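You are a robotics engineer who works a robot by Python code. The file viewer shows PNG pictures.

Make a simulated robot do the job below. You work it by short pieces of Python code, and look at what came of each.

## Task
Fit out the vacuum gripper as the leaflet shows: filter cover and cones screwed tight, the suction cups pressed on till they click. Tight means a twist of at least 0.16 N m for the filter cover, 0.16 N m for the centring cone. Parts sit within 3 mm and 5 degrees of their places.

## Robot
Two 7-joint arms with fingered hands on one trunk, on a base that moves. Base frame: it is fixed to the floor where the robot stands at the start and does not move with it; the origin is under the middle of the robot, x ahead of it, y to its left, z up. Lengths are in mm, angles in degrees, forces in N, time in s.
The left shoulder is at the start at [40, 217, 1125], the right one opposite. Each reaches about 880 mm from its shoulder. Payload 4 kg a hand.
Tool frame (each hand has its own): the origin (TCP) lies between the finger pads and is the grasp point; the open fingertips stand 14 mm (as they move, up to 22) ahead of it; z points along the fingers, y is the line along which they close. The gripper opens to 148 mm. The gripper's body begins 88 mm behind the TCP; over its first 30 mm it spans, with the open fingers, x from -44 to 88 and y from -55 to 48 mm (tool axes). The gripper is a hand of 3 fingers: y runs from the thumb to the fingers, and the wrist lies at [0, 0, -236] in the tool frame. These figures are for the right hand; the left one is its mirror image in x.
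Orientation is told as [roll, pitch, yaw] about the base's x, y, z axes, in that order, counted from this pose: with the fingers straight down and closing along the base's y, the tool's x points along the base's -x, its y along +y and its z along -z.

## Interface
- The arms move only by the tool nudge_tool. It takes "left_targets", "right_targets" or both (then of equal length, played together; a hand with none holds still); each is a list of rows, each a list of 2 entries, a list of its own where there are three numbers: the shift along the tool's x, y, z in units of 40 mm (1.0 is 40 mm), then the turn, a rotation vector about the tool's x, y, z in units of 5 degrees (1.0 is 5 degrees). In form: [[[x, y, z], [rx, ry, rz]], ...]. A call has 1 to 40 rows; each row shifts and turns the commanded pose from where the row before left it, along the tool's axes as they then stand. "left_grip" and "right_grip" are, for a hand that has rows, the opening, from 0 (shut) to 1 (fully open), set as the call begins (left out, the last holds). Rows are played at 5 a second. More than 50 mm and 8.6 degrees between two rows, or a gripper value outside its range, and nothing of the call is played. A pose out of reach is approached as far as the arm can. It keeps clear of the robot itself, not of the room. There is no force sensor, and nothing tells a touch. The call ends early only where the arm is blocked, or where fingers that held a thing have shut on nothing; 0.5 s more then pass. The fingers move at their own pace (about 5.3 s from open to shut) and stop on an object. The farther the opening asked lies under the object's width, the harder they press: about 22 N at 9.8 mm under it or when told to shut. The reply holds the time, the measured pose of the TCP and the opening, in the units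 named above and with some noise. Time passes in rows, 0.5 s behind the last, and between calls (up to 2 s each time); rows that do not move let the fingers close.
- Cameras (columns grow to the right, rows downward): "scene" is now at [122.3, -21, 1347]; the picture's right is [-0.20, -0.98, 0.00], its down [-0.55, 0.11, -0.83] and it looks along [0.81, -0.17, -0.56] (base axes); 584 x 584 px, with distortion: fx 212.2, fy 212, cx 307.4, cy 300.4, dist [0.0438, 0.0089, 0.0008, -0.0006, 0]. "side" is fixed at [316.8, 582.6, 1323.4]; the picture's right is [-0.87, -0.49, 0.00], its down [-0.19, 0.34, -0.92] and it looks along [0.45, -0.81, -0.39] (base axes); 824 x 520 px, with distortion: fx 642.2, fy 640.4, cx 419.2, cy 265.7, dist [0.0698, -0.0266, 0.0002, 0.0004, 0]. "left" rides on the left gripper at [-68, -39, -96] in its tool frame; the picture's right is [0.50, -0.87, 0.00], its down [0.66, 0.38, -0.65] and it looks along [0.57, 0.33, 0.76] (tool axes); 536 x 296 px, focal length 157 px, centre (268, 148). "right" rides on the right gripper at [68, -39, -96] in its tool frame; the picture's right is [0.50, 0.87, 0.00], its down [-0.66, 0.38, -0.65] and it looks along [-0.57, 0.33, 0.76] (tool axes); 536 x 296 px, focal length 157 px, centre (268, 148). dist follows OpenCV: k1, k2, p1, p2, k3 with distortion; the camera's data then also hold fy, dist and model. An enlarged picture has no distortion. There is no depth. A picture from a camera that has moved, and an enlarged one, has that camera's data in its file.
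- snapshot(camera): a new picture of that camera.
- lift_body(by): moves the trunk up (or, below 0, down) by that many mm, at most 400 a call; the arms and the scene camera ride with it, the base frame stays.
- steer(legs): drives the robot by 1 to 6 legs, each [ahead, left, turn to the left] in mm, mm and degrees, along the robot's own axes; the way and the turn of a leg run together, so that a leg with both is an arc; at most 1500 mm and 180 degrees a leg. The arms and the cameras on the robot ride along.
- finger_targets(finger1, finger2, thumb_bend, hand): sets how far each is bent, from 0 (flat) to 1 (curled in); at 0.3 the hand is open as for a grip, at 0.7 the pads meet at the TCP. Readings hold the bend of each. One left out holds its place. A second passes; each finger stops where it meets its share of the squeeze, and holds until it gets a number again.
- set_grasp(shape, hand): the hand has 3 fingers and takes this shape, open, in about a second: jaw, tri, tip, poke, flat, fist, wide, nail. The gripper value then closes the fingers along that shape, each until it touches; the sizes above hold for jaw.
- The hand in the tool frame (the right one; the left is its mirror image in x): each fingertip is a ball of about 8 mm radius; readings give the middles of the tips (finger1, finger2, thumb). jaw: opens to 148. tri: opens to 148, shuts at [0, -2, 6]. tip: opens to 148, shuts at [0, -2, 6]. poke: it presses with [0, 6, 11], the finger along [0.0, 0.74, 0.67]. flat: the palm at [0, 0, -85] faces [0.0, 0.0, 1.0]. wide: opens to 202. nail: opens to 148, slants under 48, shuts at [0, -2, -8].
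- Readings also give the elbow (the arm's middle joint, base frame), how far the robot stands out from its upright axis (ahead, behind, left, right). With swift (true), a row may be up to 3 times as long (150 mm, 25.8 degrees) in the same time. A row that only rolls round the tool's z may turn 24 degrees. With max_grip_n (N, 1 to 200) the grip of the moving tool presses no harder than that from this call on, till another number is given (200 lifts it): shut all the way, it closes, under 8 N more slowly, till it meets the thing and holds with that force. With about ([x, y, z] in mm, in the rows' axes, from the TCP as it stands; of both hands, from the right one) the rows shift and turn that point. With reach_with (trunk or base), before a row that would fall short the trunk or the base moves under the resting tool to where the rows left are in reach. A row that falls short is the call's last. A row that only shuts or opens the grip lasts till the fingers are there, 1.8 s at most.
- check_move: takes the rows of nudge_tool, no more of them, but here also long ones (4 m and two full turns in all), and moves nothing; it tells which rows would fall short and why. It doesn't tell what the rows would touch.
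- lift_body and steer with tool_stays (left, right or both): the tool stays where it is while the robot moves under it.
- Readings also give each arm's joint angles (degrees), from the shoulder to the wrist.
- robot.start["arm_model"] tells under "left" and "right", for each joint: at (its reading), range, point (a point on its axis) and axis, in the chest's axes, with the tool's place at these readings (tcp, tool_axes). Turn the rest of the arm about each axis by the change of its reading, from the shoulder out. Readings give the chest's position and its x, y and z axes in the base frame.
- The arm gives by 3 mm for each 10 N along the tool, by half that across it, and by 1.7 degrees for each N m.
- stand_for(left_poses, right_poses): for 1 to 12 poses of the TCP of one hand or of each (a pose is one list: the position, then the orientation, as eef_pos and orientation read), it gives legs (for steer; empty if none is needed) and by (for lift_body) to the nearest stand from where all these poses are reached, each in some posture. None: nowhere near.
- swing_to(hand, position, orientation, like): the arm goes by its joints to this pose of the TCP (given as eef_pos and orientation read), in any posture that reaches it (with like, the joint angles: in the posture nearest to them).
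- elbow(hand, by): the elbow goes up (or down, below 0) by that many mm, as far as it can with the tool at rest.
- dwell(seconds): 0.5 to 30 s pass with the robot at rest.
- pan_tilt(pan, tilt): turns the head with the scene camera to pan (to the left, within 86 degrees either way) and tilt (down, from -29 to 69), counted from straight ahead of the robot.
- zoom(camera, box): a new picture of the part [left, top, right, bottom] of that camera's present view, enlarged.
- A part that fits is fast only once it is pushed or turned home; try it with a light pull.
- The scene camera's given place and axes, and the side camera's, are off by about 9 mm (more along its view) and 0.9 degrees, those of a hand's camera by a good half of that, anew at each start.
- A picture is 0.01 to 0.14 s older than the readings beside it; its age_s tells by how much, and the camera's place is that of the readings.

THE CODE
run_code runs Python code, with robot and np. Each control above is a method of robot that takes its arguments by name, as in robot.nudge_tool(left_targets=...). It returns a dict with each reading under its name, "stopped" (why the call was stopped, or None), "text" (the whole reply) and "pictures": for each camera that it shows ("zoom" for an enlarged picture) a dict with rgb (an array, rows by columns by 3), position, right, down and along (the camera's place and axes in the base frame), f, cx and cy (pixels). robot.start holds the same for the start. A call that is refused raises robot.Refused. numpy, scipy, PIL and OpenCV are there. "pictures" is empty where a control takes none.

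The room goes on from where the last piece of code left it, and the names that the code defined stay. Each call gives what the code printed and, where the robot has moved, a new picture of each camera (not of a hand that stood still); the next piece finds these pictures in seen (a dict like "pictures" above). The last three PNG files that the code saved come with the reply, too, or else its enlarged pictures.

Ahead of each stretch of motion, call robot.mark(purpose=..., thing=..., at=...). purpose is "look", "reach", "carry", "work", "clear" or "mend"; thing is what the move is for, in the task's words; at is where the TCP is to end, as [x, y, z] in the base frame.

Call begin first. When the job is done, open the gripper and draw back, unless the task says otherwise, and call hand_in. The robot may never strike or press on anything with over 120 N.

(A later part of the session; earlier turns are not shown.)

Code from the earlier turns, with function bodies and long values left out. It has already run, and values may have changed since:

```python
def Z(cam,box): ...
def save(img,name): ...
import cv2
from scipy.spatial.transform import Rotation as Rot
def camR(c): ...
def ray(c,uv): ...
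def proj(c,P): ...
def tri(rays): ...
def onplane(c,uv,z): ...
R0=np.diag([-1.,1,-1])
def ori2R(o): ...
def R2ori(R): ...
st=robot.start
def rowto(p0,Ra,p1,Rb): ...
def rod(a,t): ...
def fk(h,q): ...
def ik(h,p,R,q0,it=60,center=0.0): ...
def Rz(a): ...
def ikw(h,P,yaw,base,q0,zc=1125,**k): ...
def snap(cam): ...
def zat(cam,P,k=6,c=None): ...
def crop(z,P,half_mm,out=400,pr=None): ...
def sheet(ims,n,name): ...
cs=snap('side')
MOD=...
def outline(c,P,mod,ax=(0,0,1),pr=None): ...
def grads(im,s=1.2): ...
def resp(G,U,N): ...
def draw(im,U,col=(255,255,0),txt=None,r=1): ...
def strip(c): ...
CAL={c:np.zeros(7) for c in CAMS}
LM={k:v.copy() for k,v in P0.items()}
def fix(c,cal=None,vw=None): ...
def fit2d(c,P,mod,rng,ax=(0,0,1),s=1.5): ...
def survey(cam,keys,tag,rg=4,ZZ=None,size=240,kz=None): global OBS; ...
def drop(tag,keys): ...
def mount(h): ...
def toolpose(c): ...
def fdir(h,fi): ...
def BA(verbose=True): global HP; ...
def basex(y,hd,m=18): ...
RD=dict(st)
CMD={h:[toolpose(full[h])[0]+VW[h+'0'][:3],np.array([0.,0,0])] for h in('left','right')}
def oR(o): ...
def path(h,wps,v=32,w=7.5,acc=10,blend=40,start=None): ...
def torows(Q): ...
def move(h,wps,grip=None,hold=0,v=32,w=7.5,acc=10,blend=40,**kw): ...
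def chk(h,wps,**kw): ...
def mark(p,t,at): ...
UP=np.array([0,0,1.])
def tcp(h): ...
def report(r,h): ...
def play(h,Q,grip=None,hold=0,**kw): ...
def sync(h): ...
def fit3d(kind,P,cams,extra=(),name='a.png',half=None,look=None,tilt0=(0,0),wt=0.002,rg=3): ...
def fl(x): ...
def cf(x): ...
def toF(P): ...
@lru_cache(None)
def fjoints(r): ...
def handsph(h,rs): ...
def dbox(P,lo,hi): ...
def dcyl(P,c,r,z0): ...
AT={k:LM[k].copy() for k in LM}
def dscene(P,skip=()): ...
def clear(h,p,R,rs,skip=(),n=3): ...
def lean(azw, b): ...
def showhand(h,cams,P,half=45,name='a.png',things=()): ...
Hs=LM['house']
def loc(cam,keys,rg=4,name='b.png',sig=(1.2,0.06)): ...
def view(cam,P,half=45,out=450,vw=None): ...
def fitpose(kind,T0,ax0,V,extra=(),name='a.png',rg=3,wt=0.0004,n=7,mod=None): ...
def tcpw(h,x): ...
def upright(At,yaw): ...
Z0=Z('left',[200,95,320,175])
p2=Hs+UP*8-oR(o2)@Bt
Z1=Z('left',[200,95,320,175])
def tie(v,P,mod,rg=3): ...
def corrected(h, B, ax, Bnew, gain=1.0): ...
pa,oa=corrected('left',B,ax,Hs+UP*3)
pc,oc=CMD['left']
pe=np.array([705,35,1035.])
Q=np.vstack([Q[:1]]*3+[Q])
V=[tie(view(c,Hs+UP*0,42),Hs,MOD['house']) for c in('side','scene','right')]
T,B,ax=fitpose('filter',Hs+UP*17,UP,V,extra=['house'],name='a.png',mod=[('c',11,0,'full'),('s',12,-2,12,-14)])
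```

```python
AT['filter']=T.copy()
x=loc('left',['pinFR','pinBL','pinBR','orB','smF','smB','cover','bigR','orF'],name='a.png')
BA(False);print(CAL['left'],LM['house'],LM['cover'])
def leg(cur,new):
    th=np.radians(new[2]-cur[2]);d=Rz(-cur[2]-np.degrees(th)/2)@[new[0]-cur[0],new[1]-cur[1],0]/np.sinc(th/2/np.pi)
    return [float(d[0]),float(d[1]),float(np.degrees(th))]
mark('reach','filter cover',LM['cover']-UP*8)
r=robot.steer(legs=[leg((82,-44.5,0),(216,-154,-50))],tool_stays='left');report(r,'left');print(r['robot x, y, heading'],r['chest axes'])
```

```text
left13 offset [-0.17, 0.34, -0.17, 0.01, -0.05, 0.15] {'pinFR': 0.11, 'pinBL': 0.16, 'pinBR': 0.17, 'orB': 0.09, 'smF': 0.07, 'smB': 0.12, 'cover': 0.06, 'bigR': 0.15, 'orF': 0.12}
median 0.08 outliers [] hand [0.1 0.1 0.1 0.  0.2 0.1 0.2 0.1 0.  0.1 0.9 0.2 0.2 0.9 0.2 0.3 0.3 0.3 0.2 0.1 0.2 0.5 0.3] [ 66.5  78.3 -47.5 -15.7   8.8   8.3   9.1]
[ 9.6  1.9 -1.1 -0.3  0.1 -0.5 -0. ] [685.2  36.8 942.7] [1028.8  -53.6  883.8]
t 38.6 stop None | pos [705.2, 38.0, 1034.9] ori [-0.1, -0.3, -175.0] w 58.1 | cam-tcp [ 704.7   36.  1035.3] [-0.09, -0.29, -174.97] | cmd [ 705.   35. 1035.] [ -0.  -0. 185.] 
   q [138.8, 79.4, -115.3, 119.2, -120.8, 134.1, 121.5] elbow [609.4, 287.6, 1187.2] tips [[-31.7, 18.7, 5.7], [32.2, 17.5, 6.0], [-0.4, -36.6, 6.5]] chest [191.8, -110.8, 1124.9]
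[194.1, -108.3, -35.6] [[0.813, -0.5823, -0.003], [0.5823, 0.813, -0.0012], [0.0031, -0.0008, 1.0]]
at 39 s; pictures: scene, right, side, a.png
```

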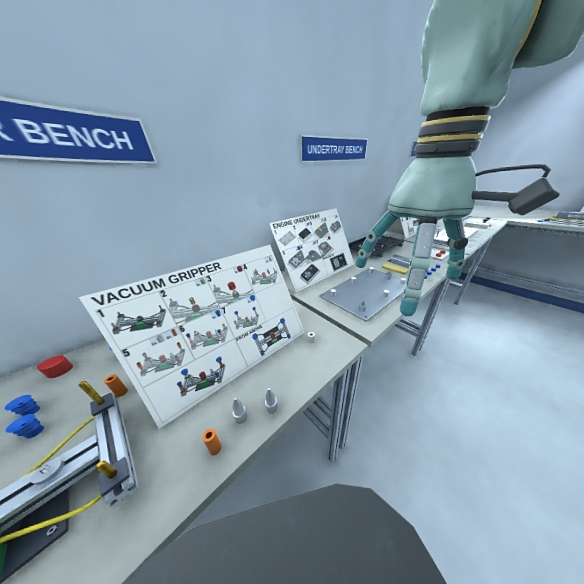

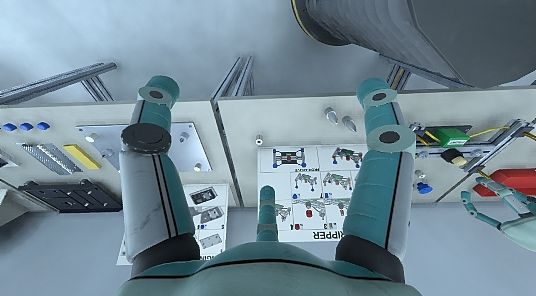

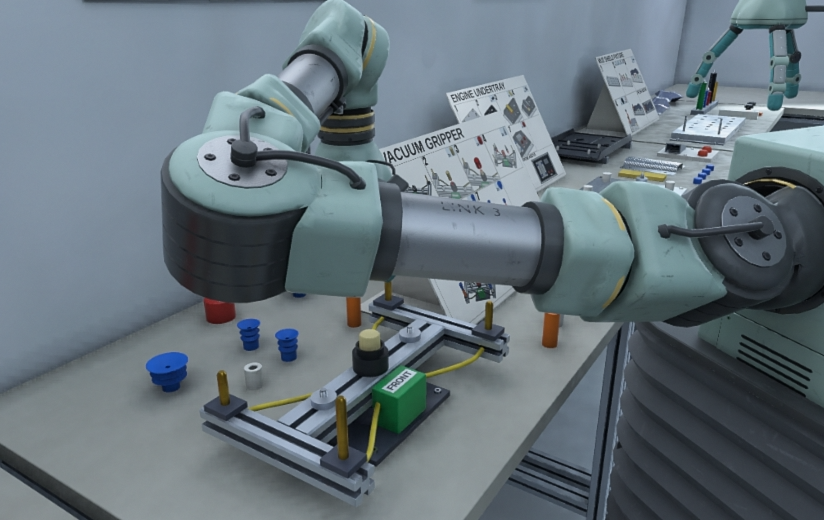

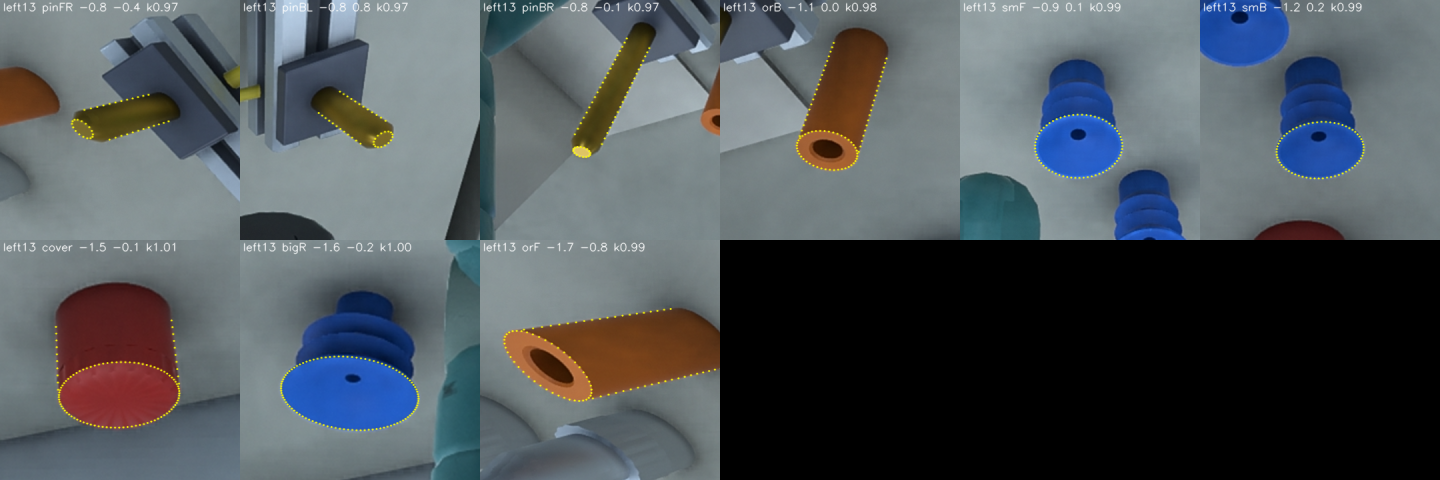

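```python
print({k:r[k] for k in r if k not in st}); print(r['text'][:200],'...',r['text'][-400:])
TZ=LM['filter'][2]-42;Hs=LM['house']
AT.update({k:LM[k].copy() for k in LM if k!='filter'});AT['filter']=Hs+UP*15.5
for k in LM:print(k,LM[k])
sync('left')
chk('left',[([900,-15,1000],190)])
```

```text
{'cut short': 'leg 1'}
time: 38.6
left_eef_pos: [705.2, 38.0, 1034.9]
left_orientation: [-0.1, -0.3, -175.0]
left_gripper_width: 58.1
left_shape: jaw
left_bend: [0.54, 0.54, 0.54]
left_fingertips: [[-31.7, 18.7, 5.7], [32.2 ... t angles: [-18.9, 146.4, 40.8, 102.2, -69.6, 103.6, 98.2]
right_elbow: [86.6, -532.4, 1418.8]
trunk travel left (down, up): [-296.0, 210.0]
robot x, y, heading: [194.1, -108.3, -35.6]
stands out: [473.0, 276.0, 643.0, 481.0]
chest position: [191.8, -110.8, 1124.9]
chest axes: [[0.813, -0.5823, -0.003], [0.5823, 0.813, -0.0012], [0.0031, -0.0008, 1.0]]
head pan, tilt: [-11.8, 33.7]
cut short: leg 1
pinBL [773.2 182.  958.7]
pinBR [ 756.9 -117.2  985.7]
pinFL [613.5 190.9 985.7]
pinFR [ 597.2 -108.4  958.6]
house [685.2  36.8 942.7]
studL [689.8 121.6 929.8]
studR [680.6 -48.  929.8]
filter [542.4 114.9 891.7]
cover [1028.8  -53.6  883.8]
bigL [939.3 120.6 888. ]
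bigR [ 974.7 -178.9  888. ]
smB [922.7  -7.  888. ]
smF [855.8 -10.1 888. ]
whiteL [848.7  65.2 877.7]
orB [ 832.9 -137.5  904.7]
orF [ 549.4 -227.5  904.6]
cone1 [ 564.1 -293.2  921.6]
cone2 [ 530.1 -352.9  921.6]
whiteR [ 607.3 -574.9  877.8]
10 rows: every row is in reach
at 39 s; pictures: scene, side
```

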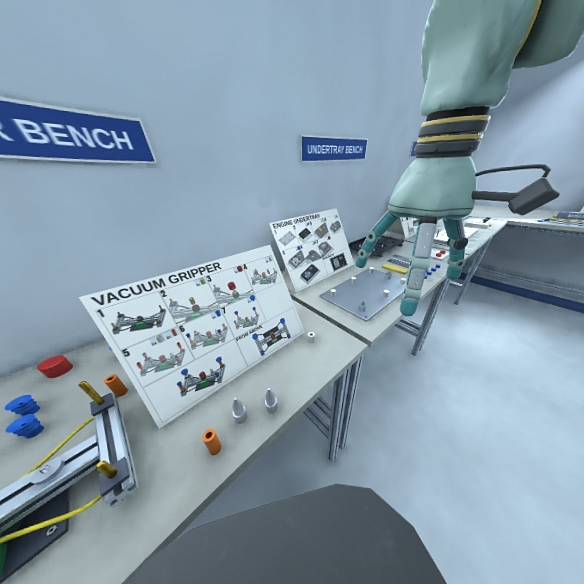

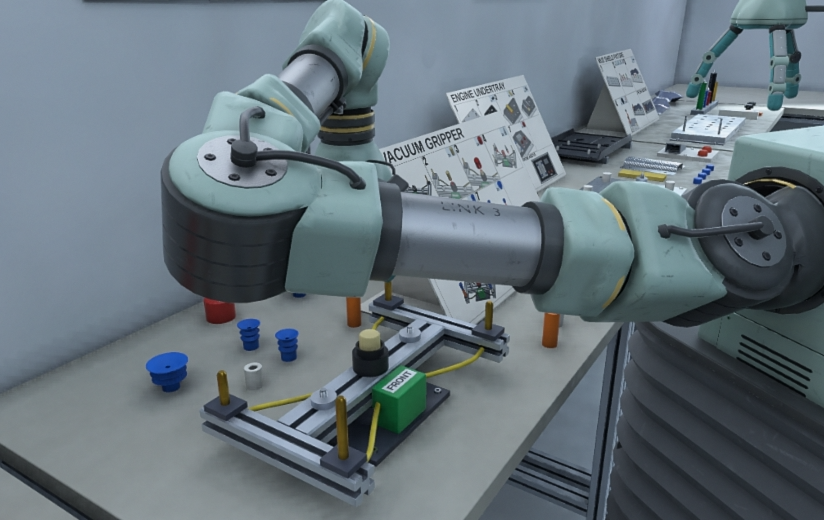

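```python
def basenow():
    hd=np.degrees(np.arctan2(RD['chest axes'][0][1],RD['chest axes'][0][0]));c=np.array(RD['chest position'])-Rz(hd)@[4.2,0,0];return (c[0],c[1],hd)
r=move('left',[([905,-18,1000],190)],grip=62,v=30)
r=robot.steer(legs=[leg(basenow(),(219,-127,-46))],tool_stays='left');report(r,'left');print(basenow(),{k:r[k] for k in r if k not in st})
sync('left');C=LM['cover']
b=basenow();S=np.r_[b[:2],1125]+Rz(b[2])@[40,217,0];print(S,np.linalg.norm(C+UP*228-S))
chk('left',[(C+UP*60,190),(C-UP*10,190),(C+UP*50,190),([900,-15,1010],190),(Hs+UP*65,195),(Hs+UP*15,195)],blend=5)
```

```text
t 41.8 stop None | pos [905.1, -17.3, 1000.0] ori [0.2, 0.2, -169.9] w 62.9 | cam-tcp [ 904.6  -18.4 1000. ] [0.21, 0.17, -169.86] | cmd [ 905.  -18. 1000.] [  0.   0. 190.] 
   q [117.8, 56.5, -116.5, 68.7, -112.3, 113.0, 107.7] elbow [681.3, 158.7, 1214.8] tips [[-33.8, 20.5, 5.9], [33.6, 19.3, 5.8], [-0.3, -39.6, 5.5]] chest [192.0, -111.6, 1124.6]
t 44.0 stop None | pos [905.1, -16.7, 1000.9] ori [0.1, -0.1, -169.8] w 62.9 | cam-tcp [ 905.6  -16.5 1000.3] [0.07, -0.14, -169.71] | cmd [ 905.  -18. 1000.] [  0.   0. 190.] 
   q [133.8, 79.0, -121.9, 86.9, -127.8, 126.8, 107.6] elbow [713.5, 181.1, 1180.4] tips [[-33.8, 20.5, 5.9], [33.6, 19.3, 5.8], [-0.3, -39.6, 5.5]] chest [222.4, -130.4, 1124.4]
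(np.float64(219.4784185292792), np.float64(-127.3826565144252), np.float64(-45.92378399910955)) {}
[ 403.2   -5.2 1125. ] 627.6289761072497
25 rows: every row is in reach
at 44 s; pictures: scene, right, left, side
```

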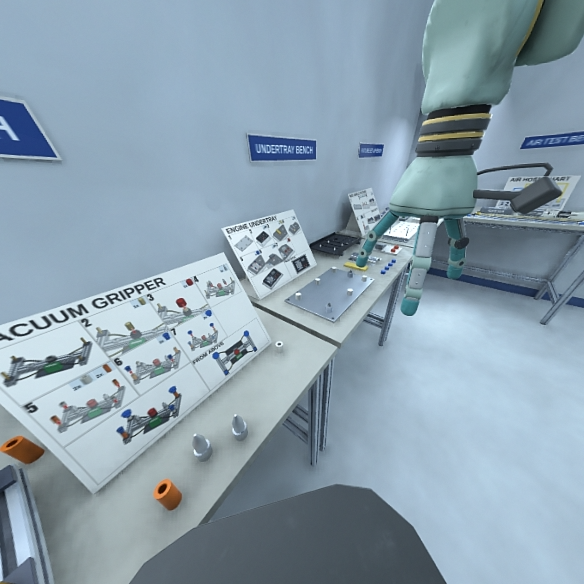

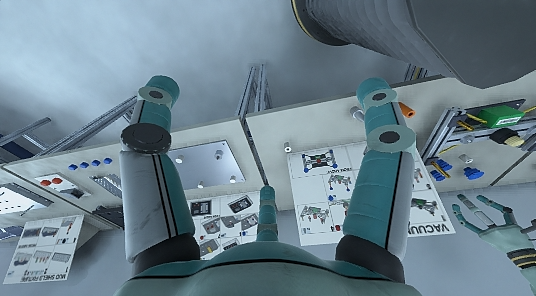

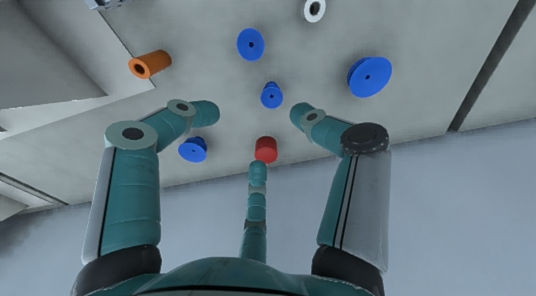

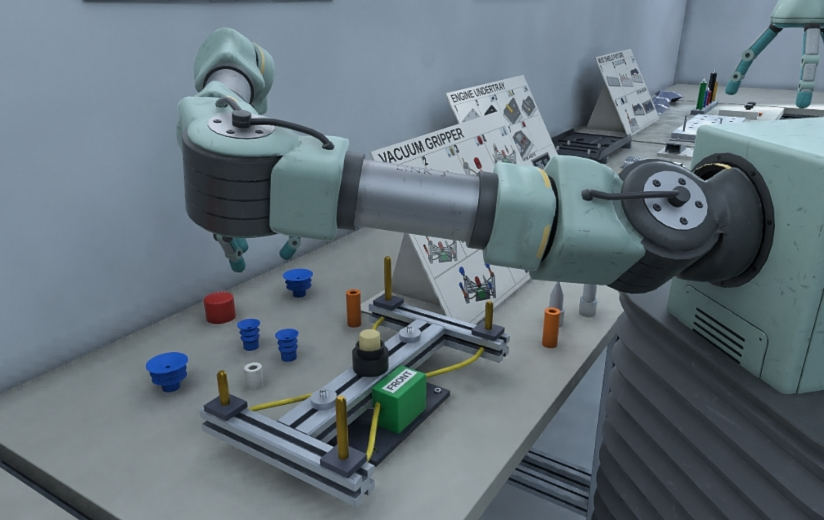

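```python
c=fix(snap('left'));print('back edge',onplane(c,(450,131),TZ),onplane(c,(190,181),TZ))
x=loc('left',['orB','smF','smB','cover','bigR','bigL','whiteL'],name='b.png')
def sync(h,x=None):
    p,R=tcp(h) if x is None else tcpw(h,x)
    if x is None:p=(p+np.array(RD[h+'_eef_pos']))/2
    zt=-R[:,2];k=np.cross(UP,zt);ang=np.degrees(np.arcsin(np.linalg.norm(k)));t=k/max(np.linalg.norm(k),1e-12)*ang
    Y=Rot.from_rotvec(t,degrees=True).as_matrix().T@R@R0.T;y=np.degrees(np.arctan2(Y[1,0],Y[0,0]));y0=CMD[h][1][2]
    print('sync by',p-CMD[h][0]);CMD[h]=[p,np.array([t[0],t[1],y0+(y-y0+180)%360-180])]
sync('left',x)
assert onplane(c,(190,181),TZ)[0]>1100
mark('look','vacuum gripper',CMD['left'][0])
r=robot.pan_tilt(pan=35,tilt=42);RD.update(r)
mark('reach','filter cover',C-UP*9)
r=move('left',[(C+[-3,0,70],200),(C+UP*24,200)],v=22,acc=7)
x=loc('left',['cover','smB','smF','bigR','bigL'])
```

```text
back edge [1112.   288.2  849.7] [1082.  -283.   849.7]
left14 offset [-0.95, 0.72, 0.17, 0.02, 0.0, 0.01] {'orB': 0.09, 'smF': 0.16, 'smB': 0.04, 'cover': 0.15, 'bigR': 0.1, 'bigL': 0.05, 'whiteL': 0.21}
sync by [-0.9  0.8  0.2]
Traceback (most recent call last):
  File "code39", line 11, in <module>
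    assert onplane(c,(190,181),TZ)[0]>1100
           ^^^^^^^^^^^^^^^^^^^^^^^^^^^^^^^
AssertionError
at 44 s; pictures: b.png
```

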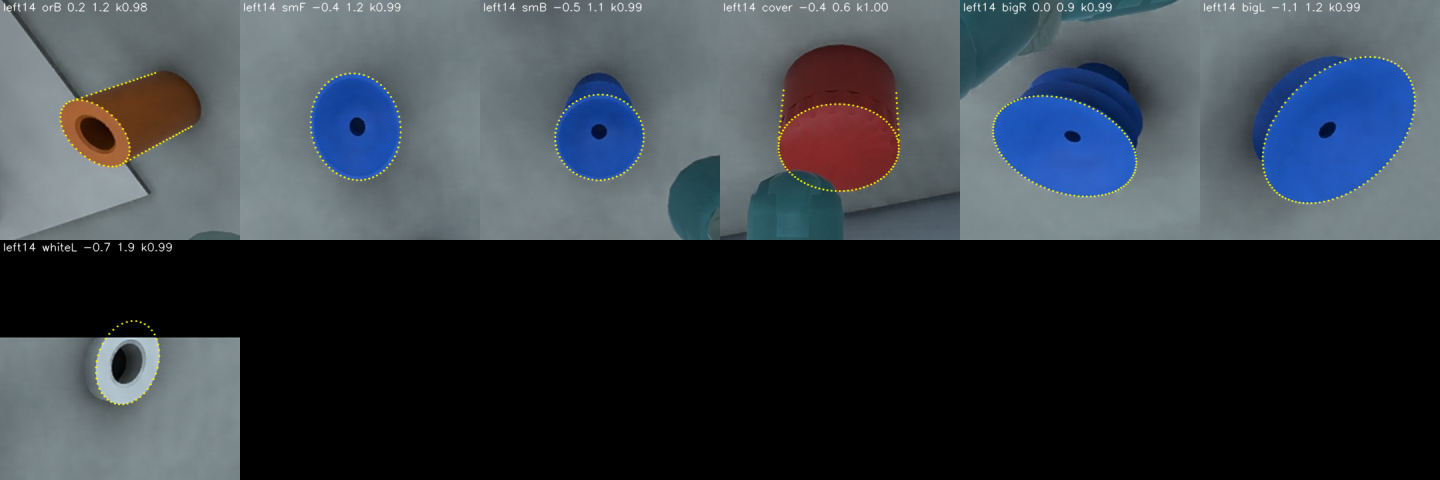

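```python
def rayd(c,uv):
    if 'dist' not in c:return ray(c,uv)
    K=np.array([[c['f'],0,c['cx']],[0,c['fy'],c['cy']],[0,0,1]]);x,y=cv2.undistortPoints(np.array([[uv]],float),K,np.array(c['dist']))[0,0]
    d=camR(c)@[x,y,1];return np.array(c['position']),d/np.linalg.norm(d)
s0=fix(dict(st['pictures']['scene'],cam='scene'));s1=fix(snap('scene'));sd=fix(cs)
print(tri([rayd(s0,(367,161)),rayd(s1,(60,159)),rayd(sd,(332,2))]))
print(tri([rayd(s0,(494,154)),rayd(s1,(249,161))]))
a1=Z('side',[150,10,350,150]);a2=Z('right',[416,180,536,296]);save(a1['rgb'],'a.png');save(a2['rgb'],'b.png')
p,R=tcp('left');W=p+UP*236
save(draw(a1['rgb'],np.vstack([proj(fix(dict(a1,cam='side')),[W+[65*np.cos(t),65*np.sin(t),0] for t in np.linspace(0,6.28,60)]+[W])])),'a.png')
```

```text
(array([1079.4, -455.3, 1309.6]), [5.28141042990658, 4.613648509617166, 4.785150641305809])
(array([1021.5, -961.8, 1315.4]), [0.0848275420949027, 0.08482754209446944])
at 44 s; pictures: b.png, a.png
```

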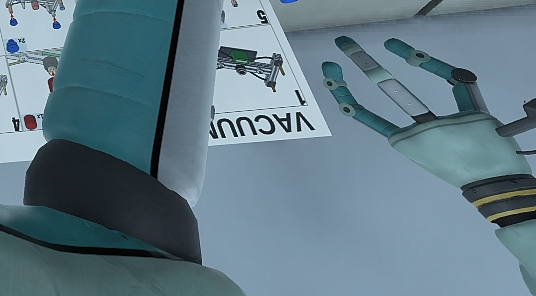

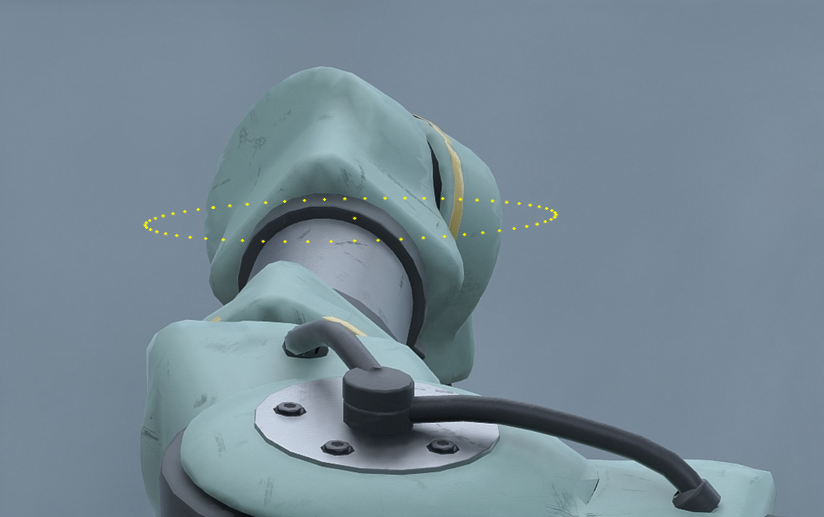

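```python
_ds=dscene
def dscene(P,skip=()):
    D=_ds(P,skip);D['wall']=1097+0.0528*P[:,1]-P[:,0];return D
_hs=handsph
def handsph(h,rs):
    S=_hs(h,rs);S[-2,3]=50;return S
def pclear(h,Q,w,skip=(),n=3):
    out={}
    for x in Q:
        for d,k,i in clear(h,x[:3],oR(x[3:]),[w/2+8]*3,skip,8):
            if k not in out or d<out[k][0]:out[k]=(d,k,i)
    return sorted(out.values())[:n]
Q=path('left',[(C+[-8,0,65],157),(C+UP*24,155)],v=22,acc=7);print(pclear('left',Q,63,['cover']))
mark('look','vacuum gripper',CMD['left'][0])
r=robot.pan_tilt(pan=35,tilt=42);RD.update(r)
mark('reach','filter cover',C-UP*9)
r=play('left',Q,grip=58)
x=loc('left',['cover','smB','smF','bigR','bigL'])
```

```text
[(15.4, 'wall', 42), (43.1, 'table', 11), (54.4, 'smB', 7)]
t 48.1 stop None | pos [1029.2, -54.3, 908.7] ori [0.4, -0.2, 155.0] w 59.3 | cam-tcp [1028.8  -56.4  908.8] [0.34, -0.11, 155.07] | cmd [1028.8  -53.6  907.8] [  0.   0. 155.] 
   q [103.4, 57.8, -117.2, 40.3, -105.1, 102.8, 59.0] elbow [762.7, 44.4, 1161.9] tips [[-32.0, 17.9, 6.0], [31.7, 18.7, 6.1], [-0.1, -36.3, 5.9]] chest [224.5, -130.0, 1124.2]
left15 offset [0.12, 2.37, -0.57, 0.02, -0.0, -0.02] {'cover': 0.16, 'bigR': 0.15}
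at 48 s; pictures: scene, left, side, b.png
```

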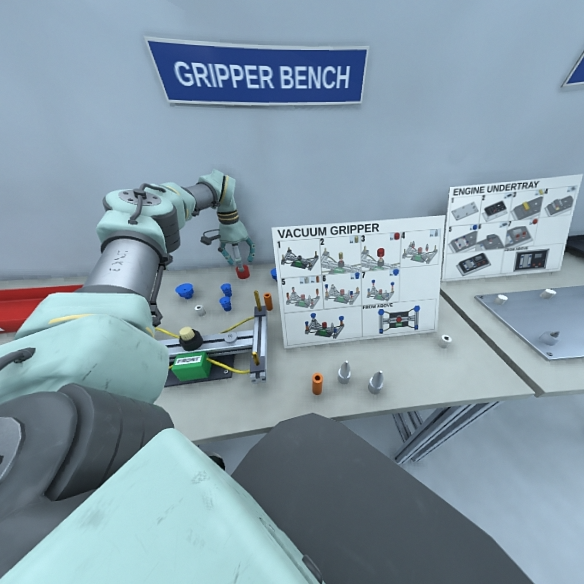

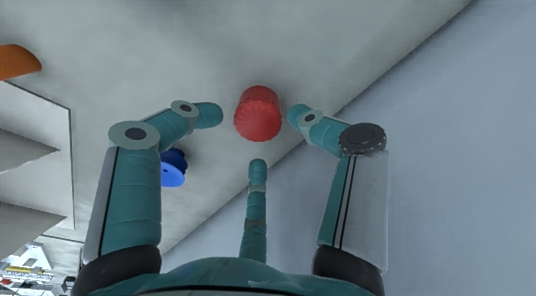

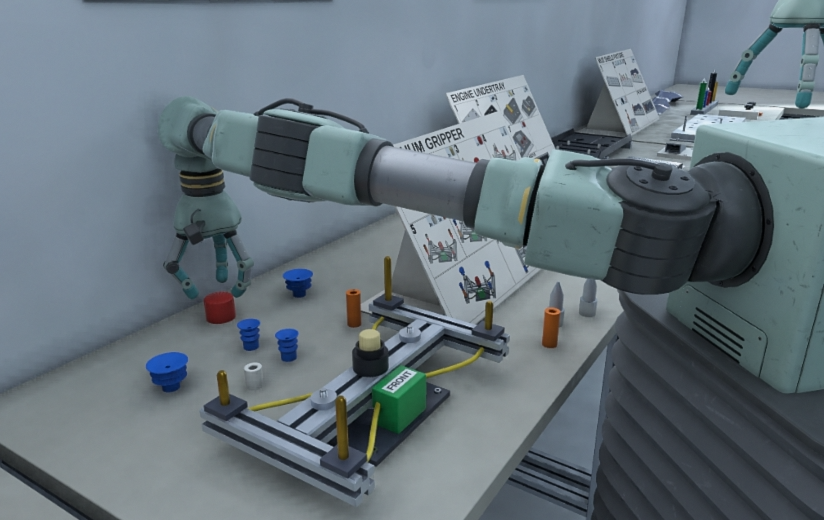

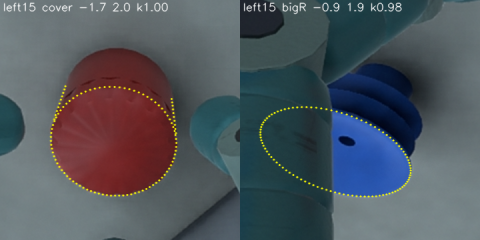

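```python
def shut(h,n,hold=1):
    x=np.r_[CMD[h][0],CMD[h][1]];return play(h,np.array([x,x]),grip=0,hold=hold,max_grip_n=n)
def handzoom(h='left'): return Z(h,[200,95,320,175] if h=='left' else [208,95,328,175])['rgb']
sync('left',x)
r=move('left',[(C-UP*8,155)],v=12,acc=6)
r=shut('left',12,hold=3);h0=handzoom()
r=move('left',[(C+[-3,0,12],155)],v=12,acc=6);h1=handzoom()
save(np.hstack([h0,h1]),'b.png')
V=[view(c,C+UP*2,42) for c in('side','scene','left')]
T,B,ax=fitpose('cover',C+[-3,0,20],UP,V)
```

```text
sync by [ 0.1 -0.5  0.5]
t 49.4 stop None | pos [1029.8, -53.4, 877.1] ori [-0.4, 0.2, 155.0] w 59.3 | cam-tcp [1029.   -54.2  876.5] [-0.29, 0.11, 154.96] | cmd [1028.8  -53.6  875.8] [  0.   0. 155.] 
   q [99.1, 58.6, -115.4, 41.8, -103.8, 97.9, 62.2] elbow [764.4, 49.6, 1146.7] tips [[-32.0, 17.9, 6.0], [31.7, 18.7, 6.1], [-0.1, -36.3, 5.9]] chest [224.5, -130.0, 1124.2]
t 51.4 stop None | pos [1029.8, -53.2, 877.1] ori [-0.4, 0.2, 155.0] w 41.7 | cam-tcp [1029.   -54.   876.5] [-0.31, 0.13, 154.97] | cmd [1028.8  -53.6  875.8] [  0.   0. 155.] 
   q [99.1, 58.6, -115.4, 41.9, -103.8, 97.9, 62.3] elbow [764.4, 49.6, 1146.7] tips [[-22.4, 12.5, 4.3], [24.1, 12.4, 4.9], [0.0, -27.4, 5.2]] chest [224.5, -129.9, 1124.2]
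t 52.7 stop None | pos [1026.4, -53.1, 895.9] ori [-0.5, 0.3, 155.1] w 41.7 | cam-tcp [1026.3  -53.4  896.6] [-0.31, 0.23, 155.14] | cmd [1025.8  -53.6  895.8] [  0.   0. 155.] 
   q [102.3, 59.2, -116.3, 43.7, -105.6, 100.4, 62.3] elbow [763.5, 53.6, 1156.4] tips [[-22.4, 12.5, 4.3], [24.1, 12.4, 4.9], [0.0, -27.4, 5.2]] chest [224.4, -129.9, 1124.2]
cover top [1025.8  -53.1  904.3] bottom [1026.4  -53.7  870.3] lean [-1.  1.]
at 53 s; pictures: scene, left, side, b.png, a.png
```

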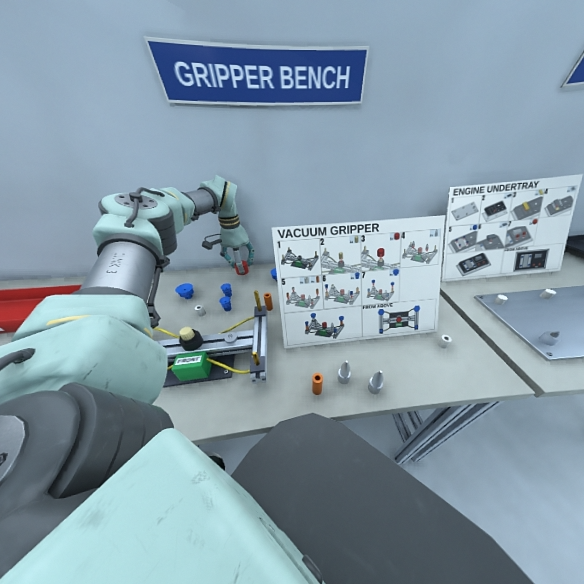

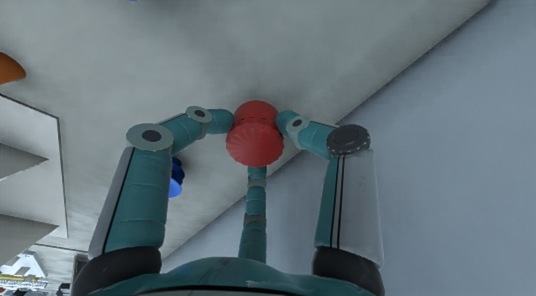

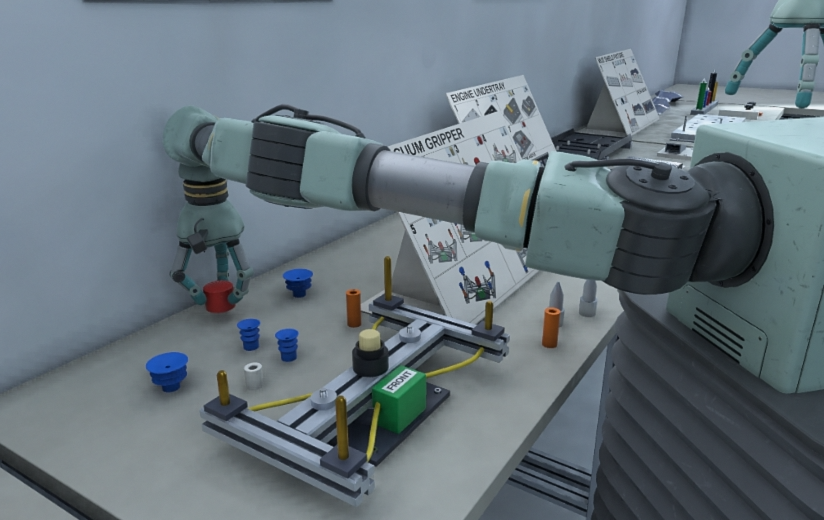

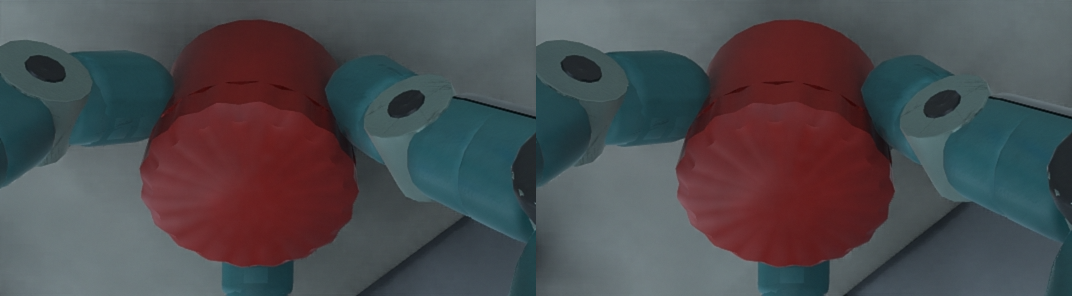

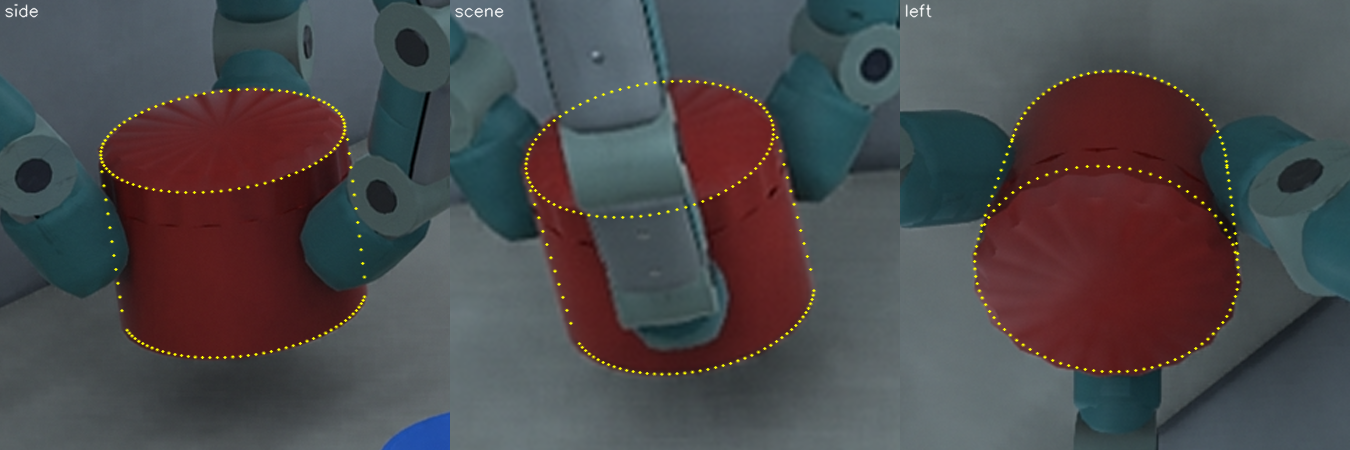

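```python
def feas(h,Q):
    t=robot.check_move(**{h+'_targets':torows(Q)})['text'].split('\n')[0]
    if 'every row' not in t:print(t[:500])
    return 'every row' in t
Q=path('left',[(C+[-20,0,70],157),([890,-15,1022],170),(Hs+UP*72,198),(Hs+UP*37,200)],v=26,acc=7,blend=[40,60,14])
print(len(Q),pclear('left',Q,44,['cover']),min(min(v[0] for v in dscene((x[:3]-UP*26+[22*np.cos(t),22*np.sin(t),0])[None],['cover','table']).values()) for x in Q for t in np.linspace(0,6.28,12)))
assert feas('left',Q)
mark('carry','filter cover',Hs+UP*20)
r=play('left',Q);print({k:r[k] for k in r if k not in st})
HB=[('s',21.2,-10,21.2,-28),('c',21.2,-30,'front'),('c',17,0,'front'),('c',21.2,-8,'front')]
V=[tie(view(c,Hs+UP*8,48),Hs,HB) for c in('side','scene','left')]
T,B,ax=fitpose('cover',Hs+UP*45,UP,V,extra=['house'])
```

```text
22 [(14.8, 'filter', 11), (18.4, 'wall', 42), (24.6, 'house', 11)] 9.999999999999957
t 57.5 stop None | pos [686.1, 36.4, 978.0] ori [-0.2, 0.3, -160.1] w 41.6 | cam-tcp [685.4  37.5 978.5] [-0.32, 0.24, -160.1] | cmd [685.2  36.8 979.7] [  0.   0. 200.] 
   q [117.4, 104.2, -88.8, 138.3, -134.8, 149.8, 131.5] elbow [628.5, 283.9, 1096.7] tips [[-24.6, 13.3, 4.8], [23.0, 13.8, 6.0], [0.0, -27.4, 5.2]] chest [222.3, -130.4, 1124.6]
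{"left joints allow a turn about the tool's z of": [320.0, -50.0]}
tie side [-0.1  0.5]; tie scene [-0.5  0.8]; tie left [ 0.5 -0.5]; cover top [684.4  36.8 987.2] bottom [685.   37.1 953.2] lean [-0.9 -0.5]
  bottom - house [-0.2  0.3 10.6]
at 57 s; pictures: scene, left, side, a.png
```

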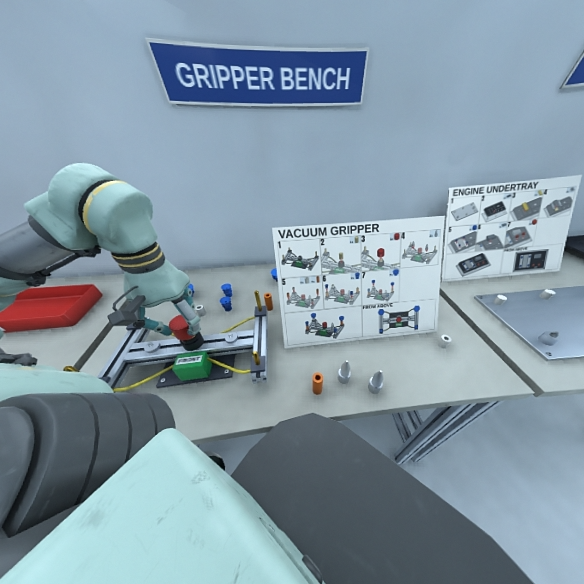

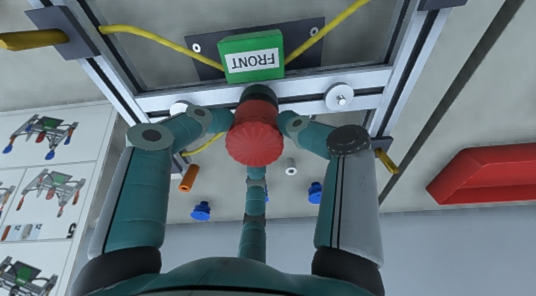

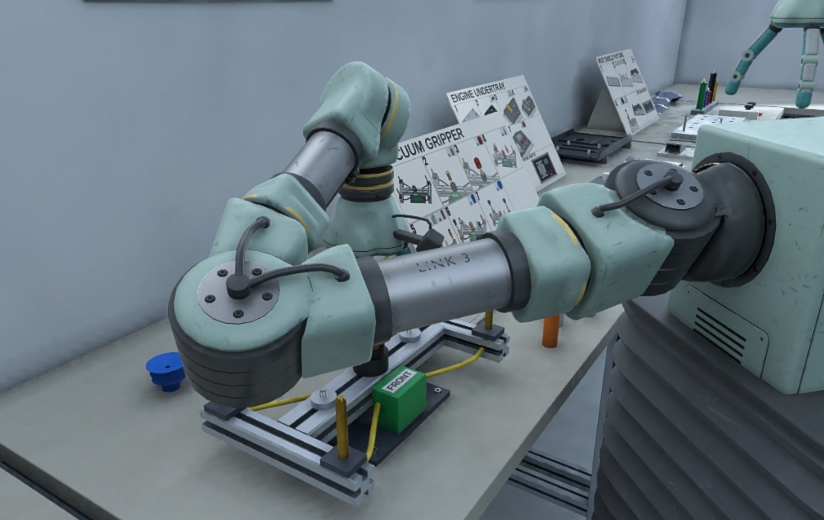

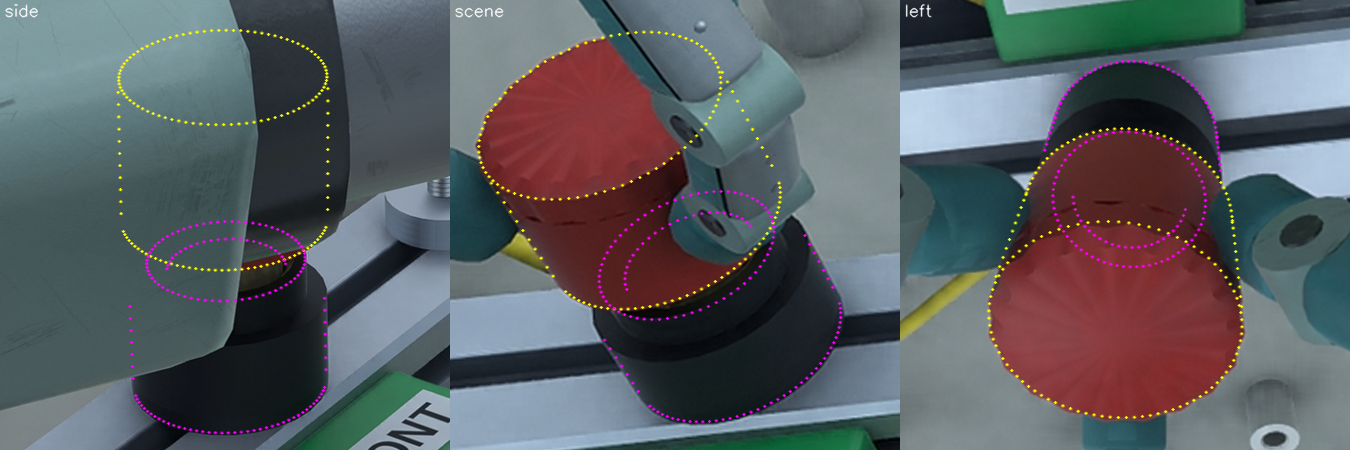

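```python
def sync_o(h):
    p=CMD[h][0].copy();import io,contextlib
    with contextlib.redirect_stdout(io.StringIO()):sync(h)
    CMD[h][0]=p
sync_o('left');pc=CMD['left'][0]+(Hs-B)*[1,1,0];zoff=CMD['left'][0][2]-B[2]
pa=np.r_[pc[:2],Hs[2]+3+zoff];pb=np.r_[pc[:2],Hs[2]-7+zoff]
r=move('left',[(pa,222),(pb,222)],v=4,w=8,acc=3,blend=1)
def lookcover(z,cams=('side','scene','left')):
    V=[tie(view(c,Hs+UP*0,45),Hs,HB[:2]) for c in cams]
    return fitpose('cover',Hs+UP*(34+z),UP,V,extra=['house'])
T,B,ax=lookcover(-5)
```

```text
t 59.2 stop None | pos [685.5, 35.9, 964.4] ori [0.3, 0.2, -138.0] w 42.5 | cam-tcp [685.3  35.9 964.9] [0.32, 0.07, -138.01] | cmd [685.4  36.5 962.1] [  0.   0. 222.] 
   q [117.4, 105.5, -91.6, 138.9, -133.5, 145.0, 156.2] elbow [619.7, 283.7, 1092.5] tips [[-24.6, 13.3, 4.8], [23.0, 13.4, 5.5], [0.0, -27.4, 5.2]] chest [220.9, -129.3, 1124.0]
tie side [-0.   0.5]; tie scene [-0.6  0.9]; tie left [-0.8 -0.4]; cover top [684.7  36.8 974.6] bottom [684.7  36.9 940.6] lean [ 0.  -0.2]
  bottom - house [-0.4  0.1 -2.1]
at 59 s; pictures: scene, left, side, a.png
```

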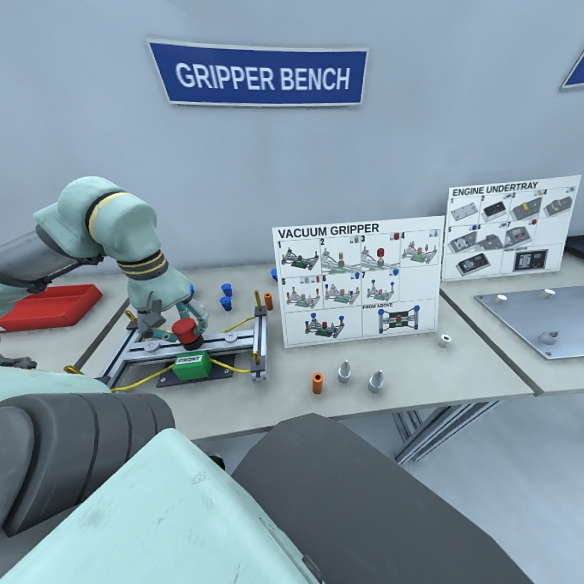

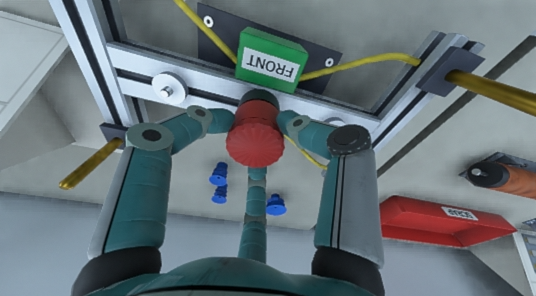

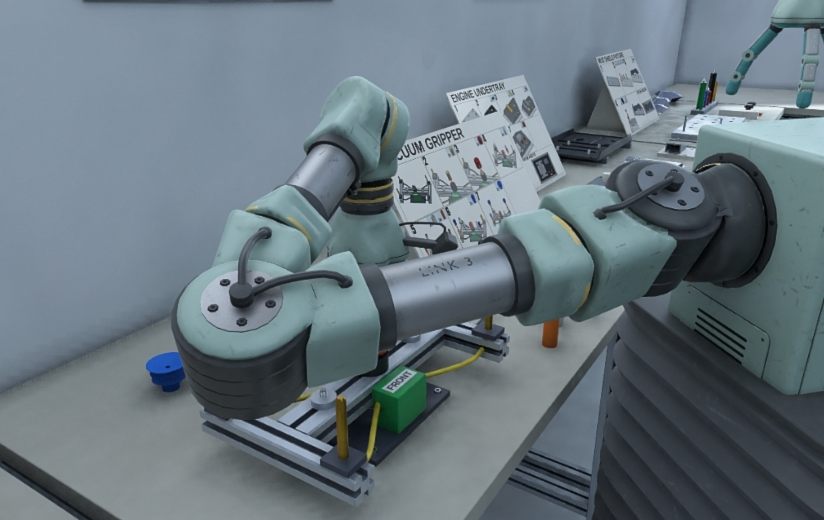

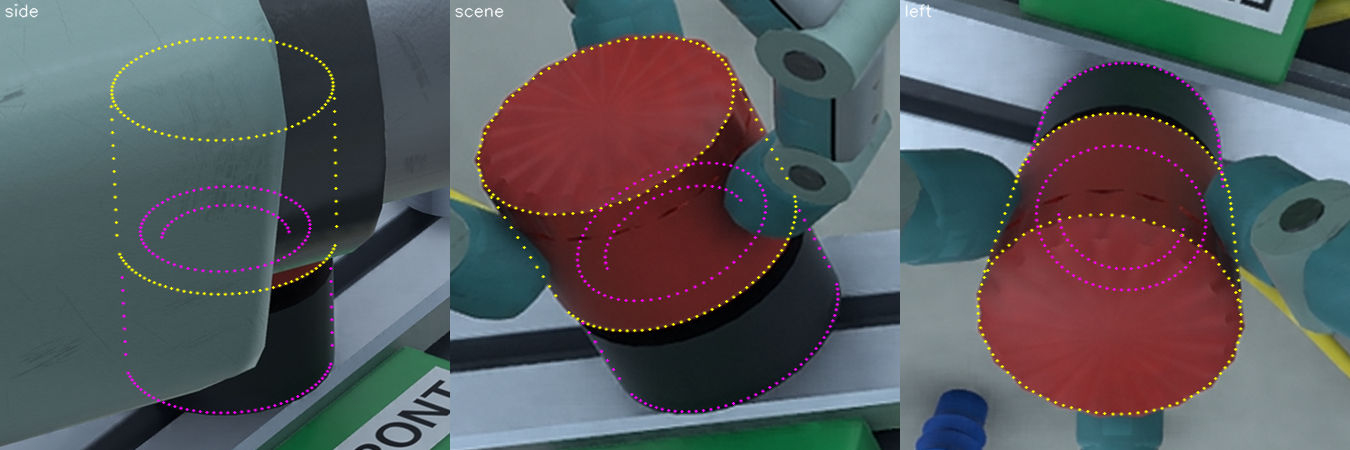

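```python
def roll(h,dy,dz=0,w=20,grip=None,pre=0,hold=0,dxy=(0,0),acc=0.5,**kw):
    p,o=CMD[h];Q=path(h,[(p+[dxy[0],dxy[1],dz],o+[0,0,dy])],v=30,w=w,acc=30*acc)
    Q=np.vstack([Q[:1]]*pre+[Q]);assert feas(h,Q);return play(h,Q,grip,hold,**kw)
h0=handzoom()
r=roll('left',-240,0,w=18)
h1=handzoom();save(np.hstack([h0,h1]),'b.png')
T,B,ax=lookcover(-4)
```

```text
t 63.0 stop None | pos [685.8, 36.5, 962.9] ori [-0.3, -0.1, -17.6] w 42.5 | cam-tcp [685.2  36.4 963.8] [-0.3, -0.28, -17.64] | cmd [685.4  36.5 962.1] [  0.   0. -18.] 
   q [81.7, 108.0, -65.1, 139.0, -117.8, 122.3, -71.3] elbow [600.2, 299.1, 1150.4] tips [[-23.3, 12.3, 5.3], [23.0, 13.4, 5.5], [0.0, -27.4, 5.2]] chest [222.2, -129.6, 1123.5]
tie side [0.  0.5]; tie scene [-0.7  0.7]; tie left [-0.1 -0.5]; cover top [684.9  36.9 972.9] bottom [685.1  36.9 938.9] lean [-0.3 -0. ]
  bottom - house [-0.   0.1 -3.7]
at 63 s; pictures: scene, left, side, b.png, a.png
```

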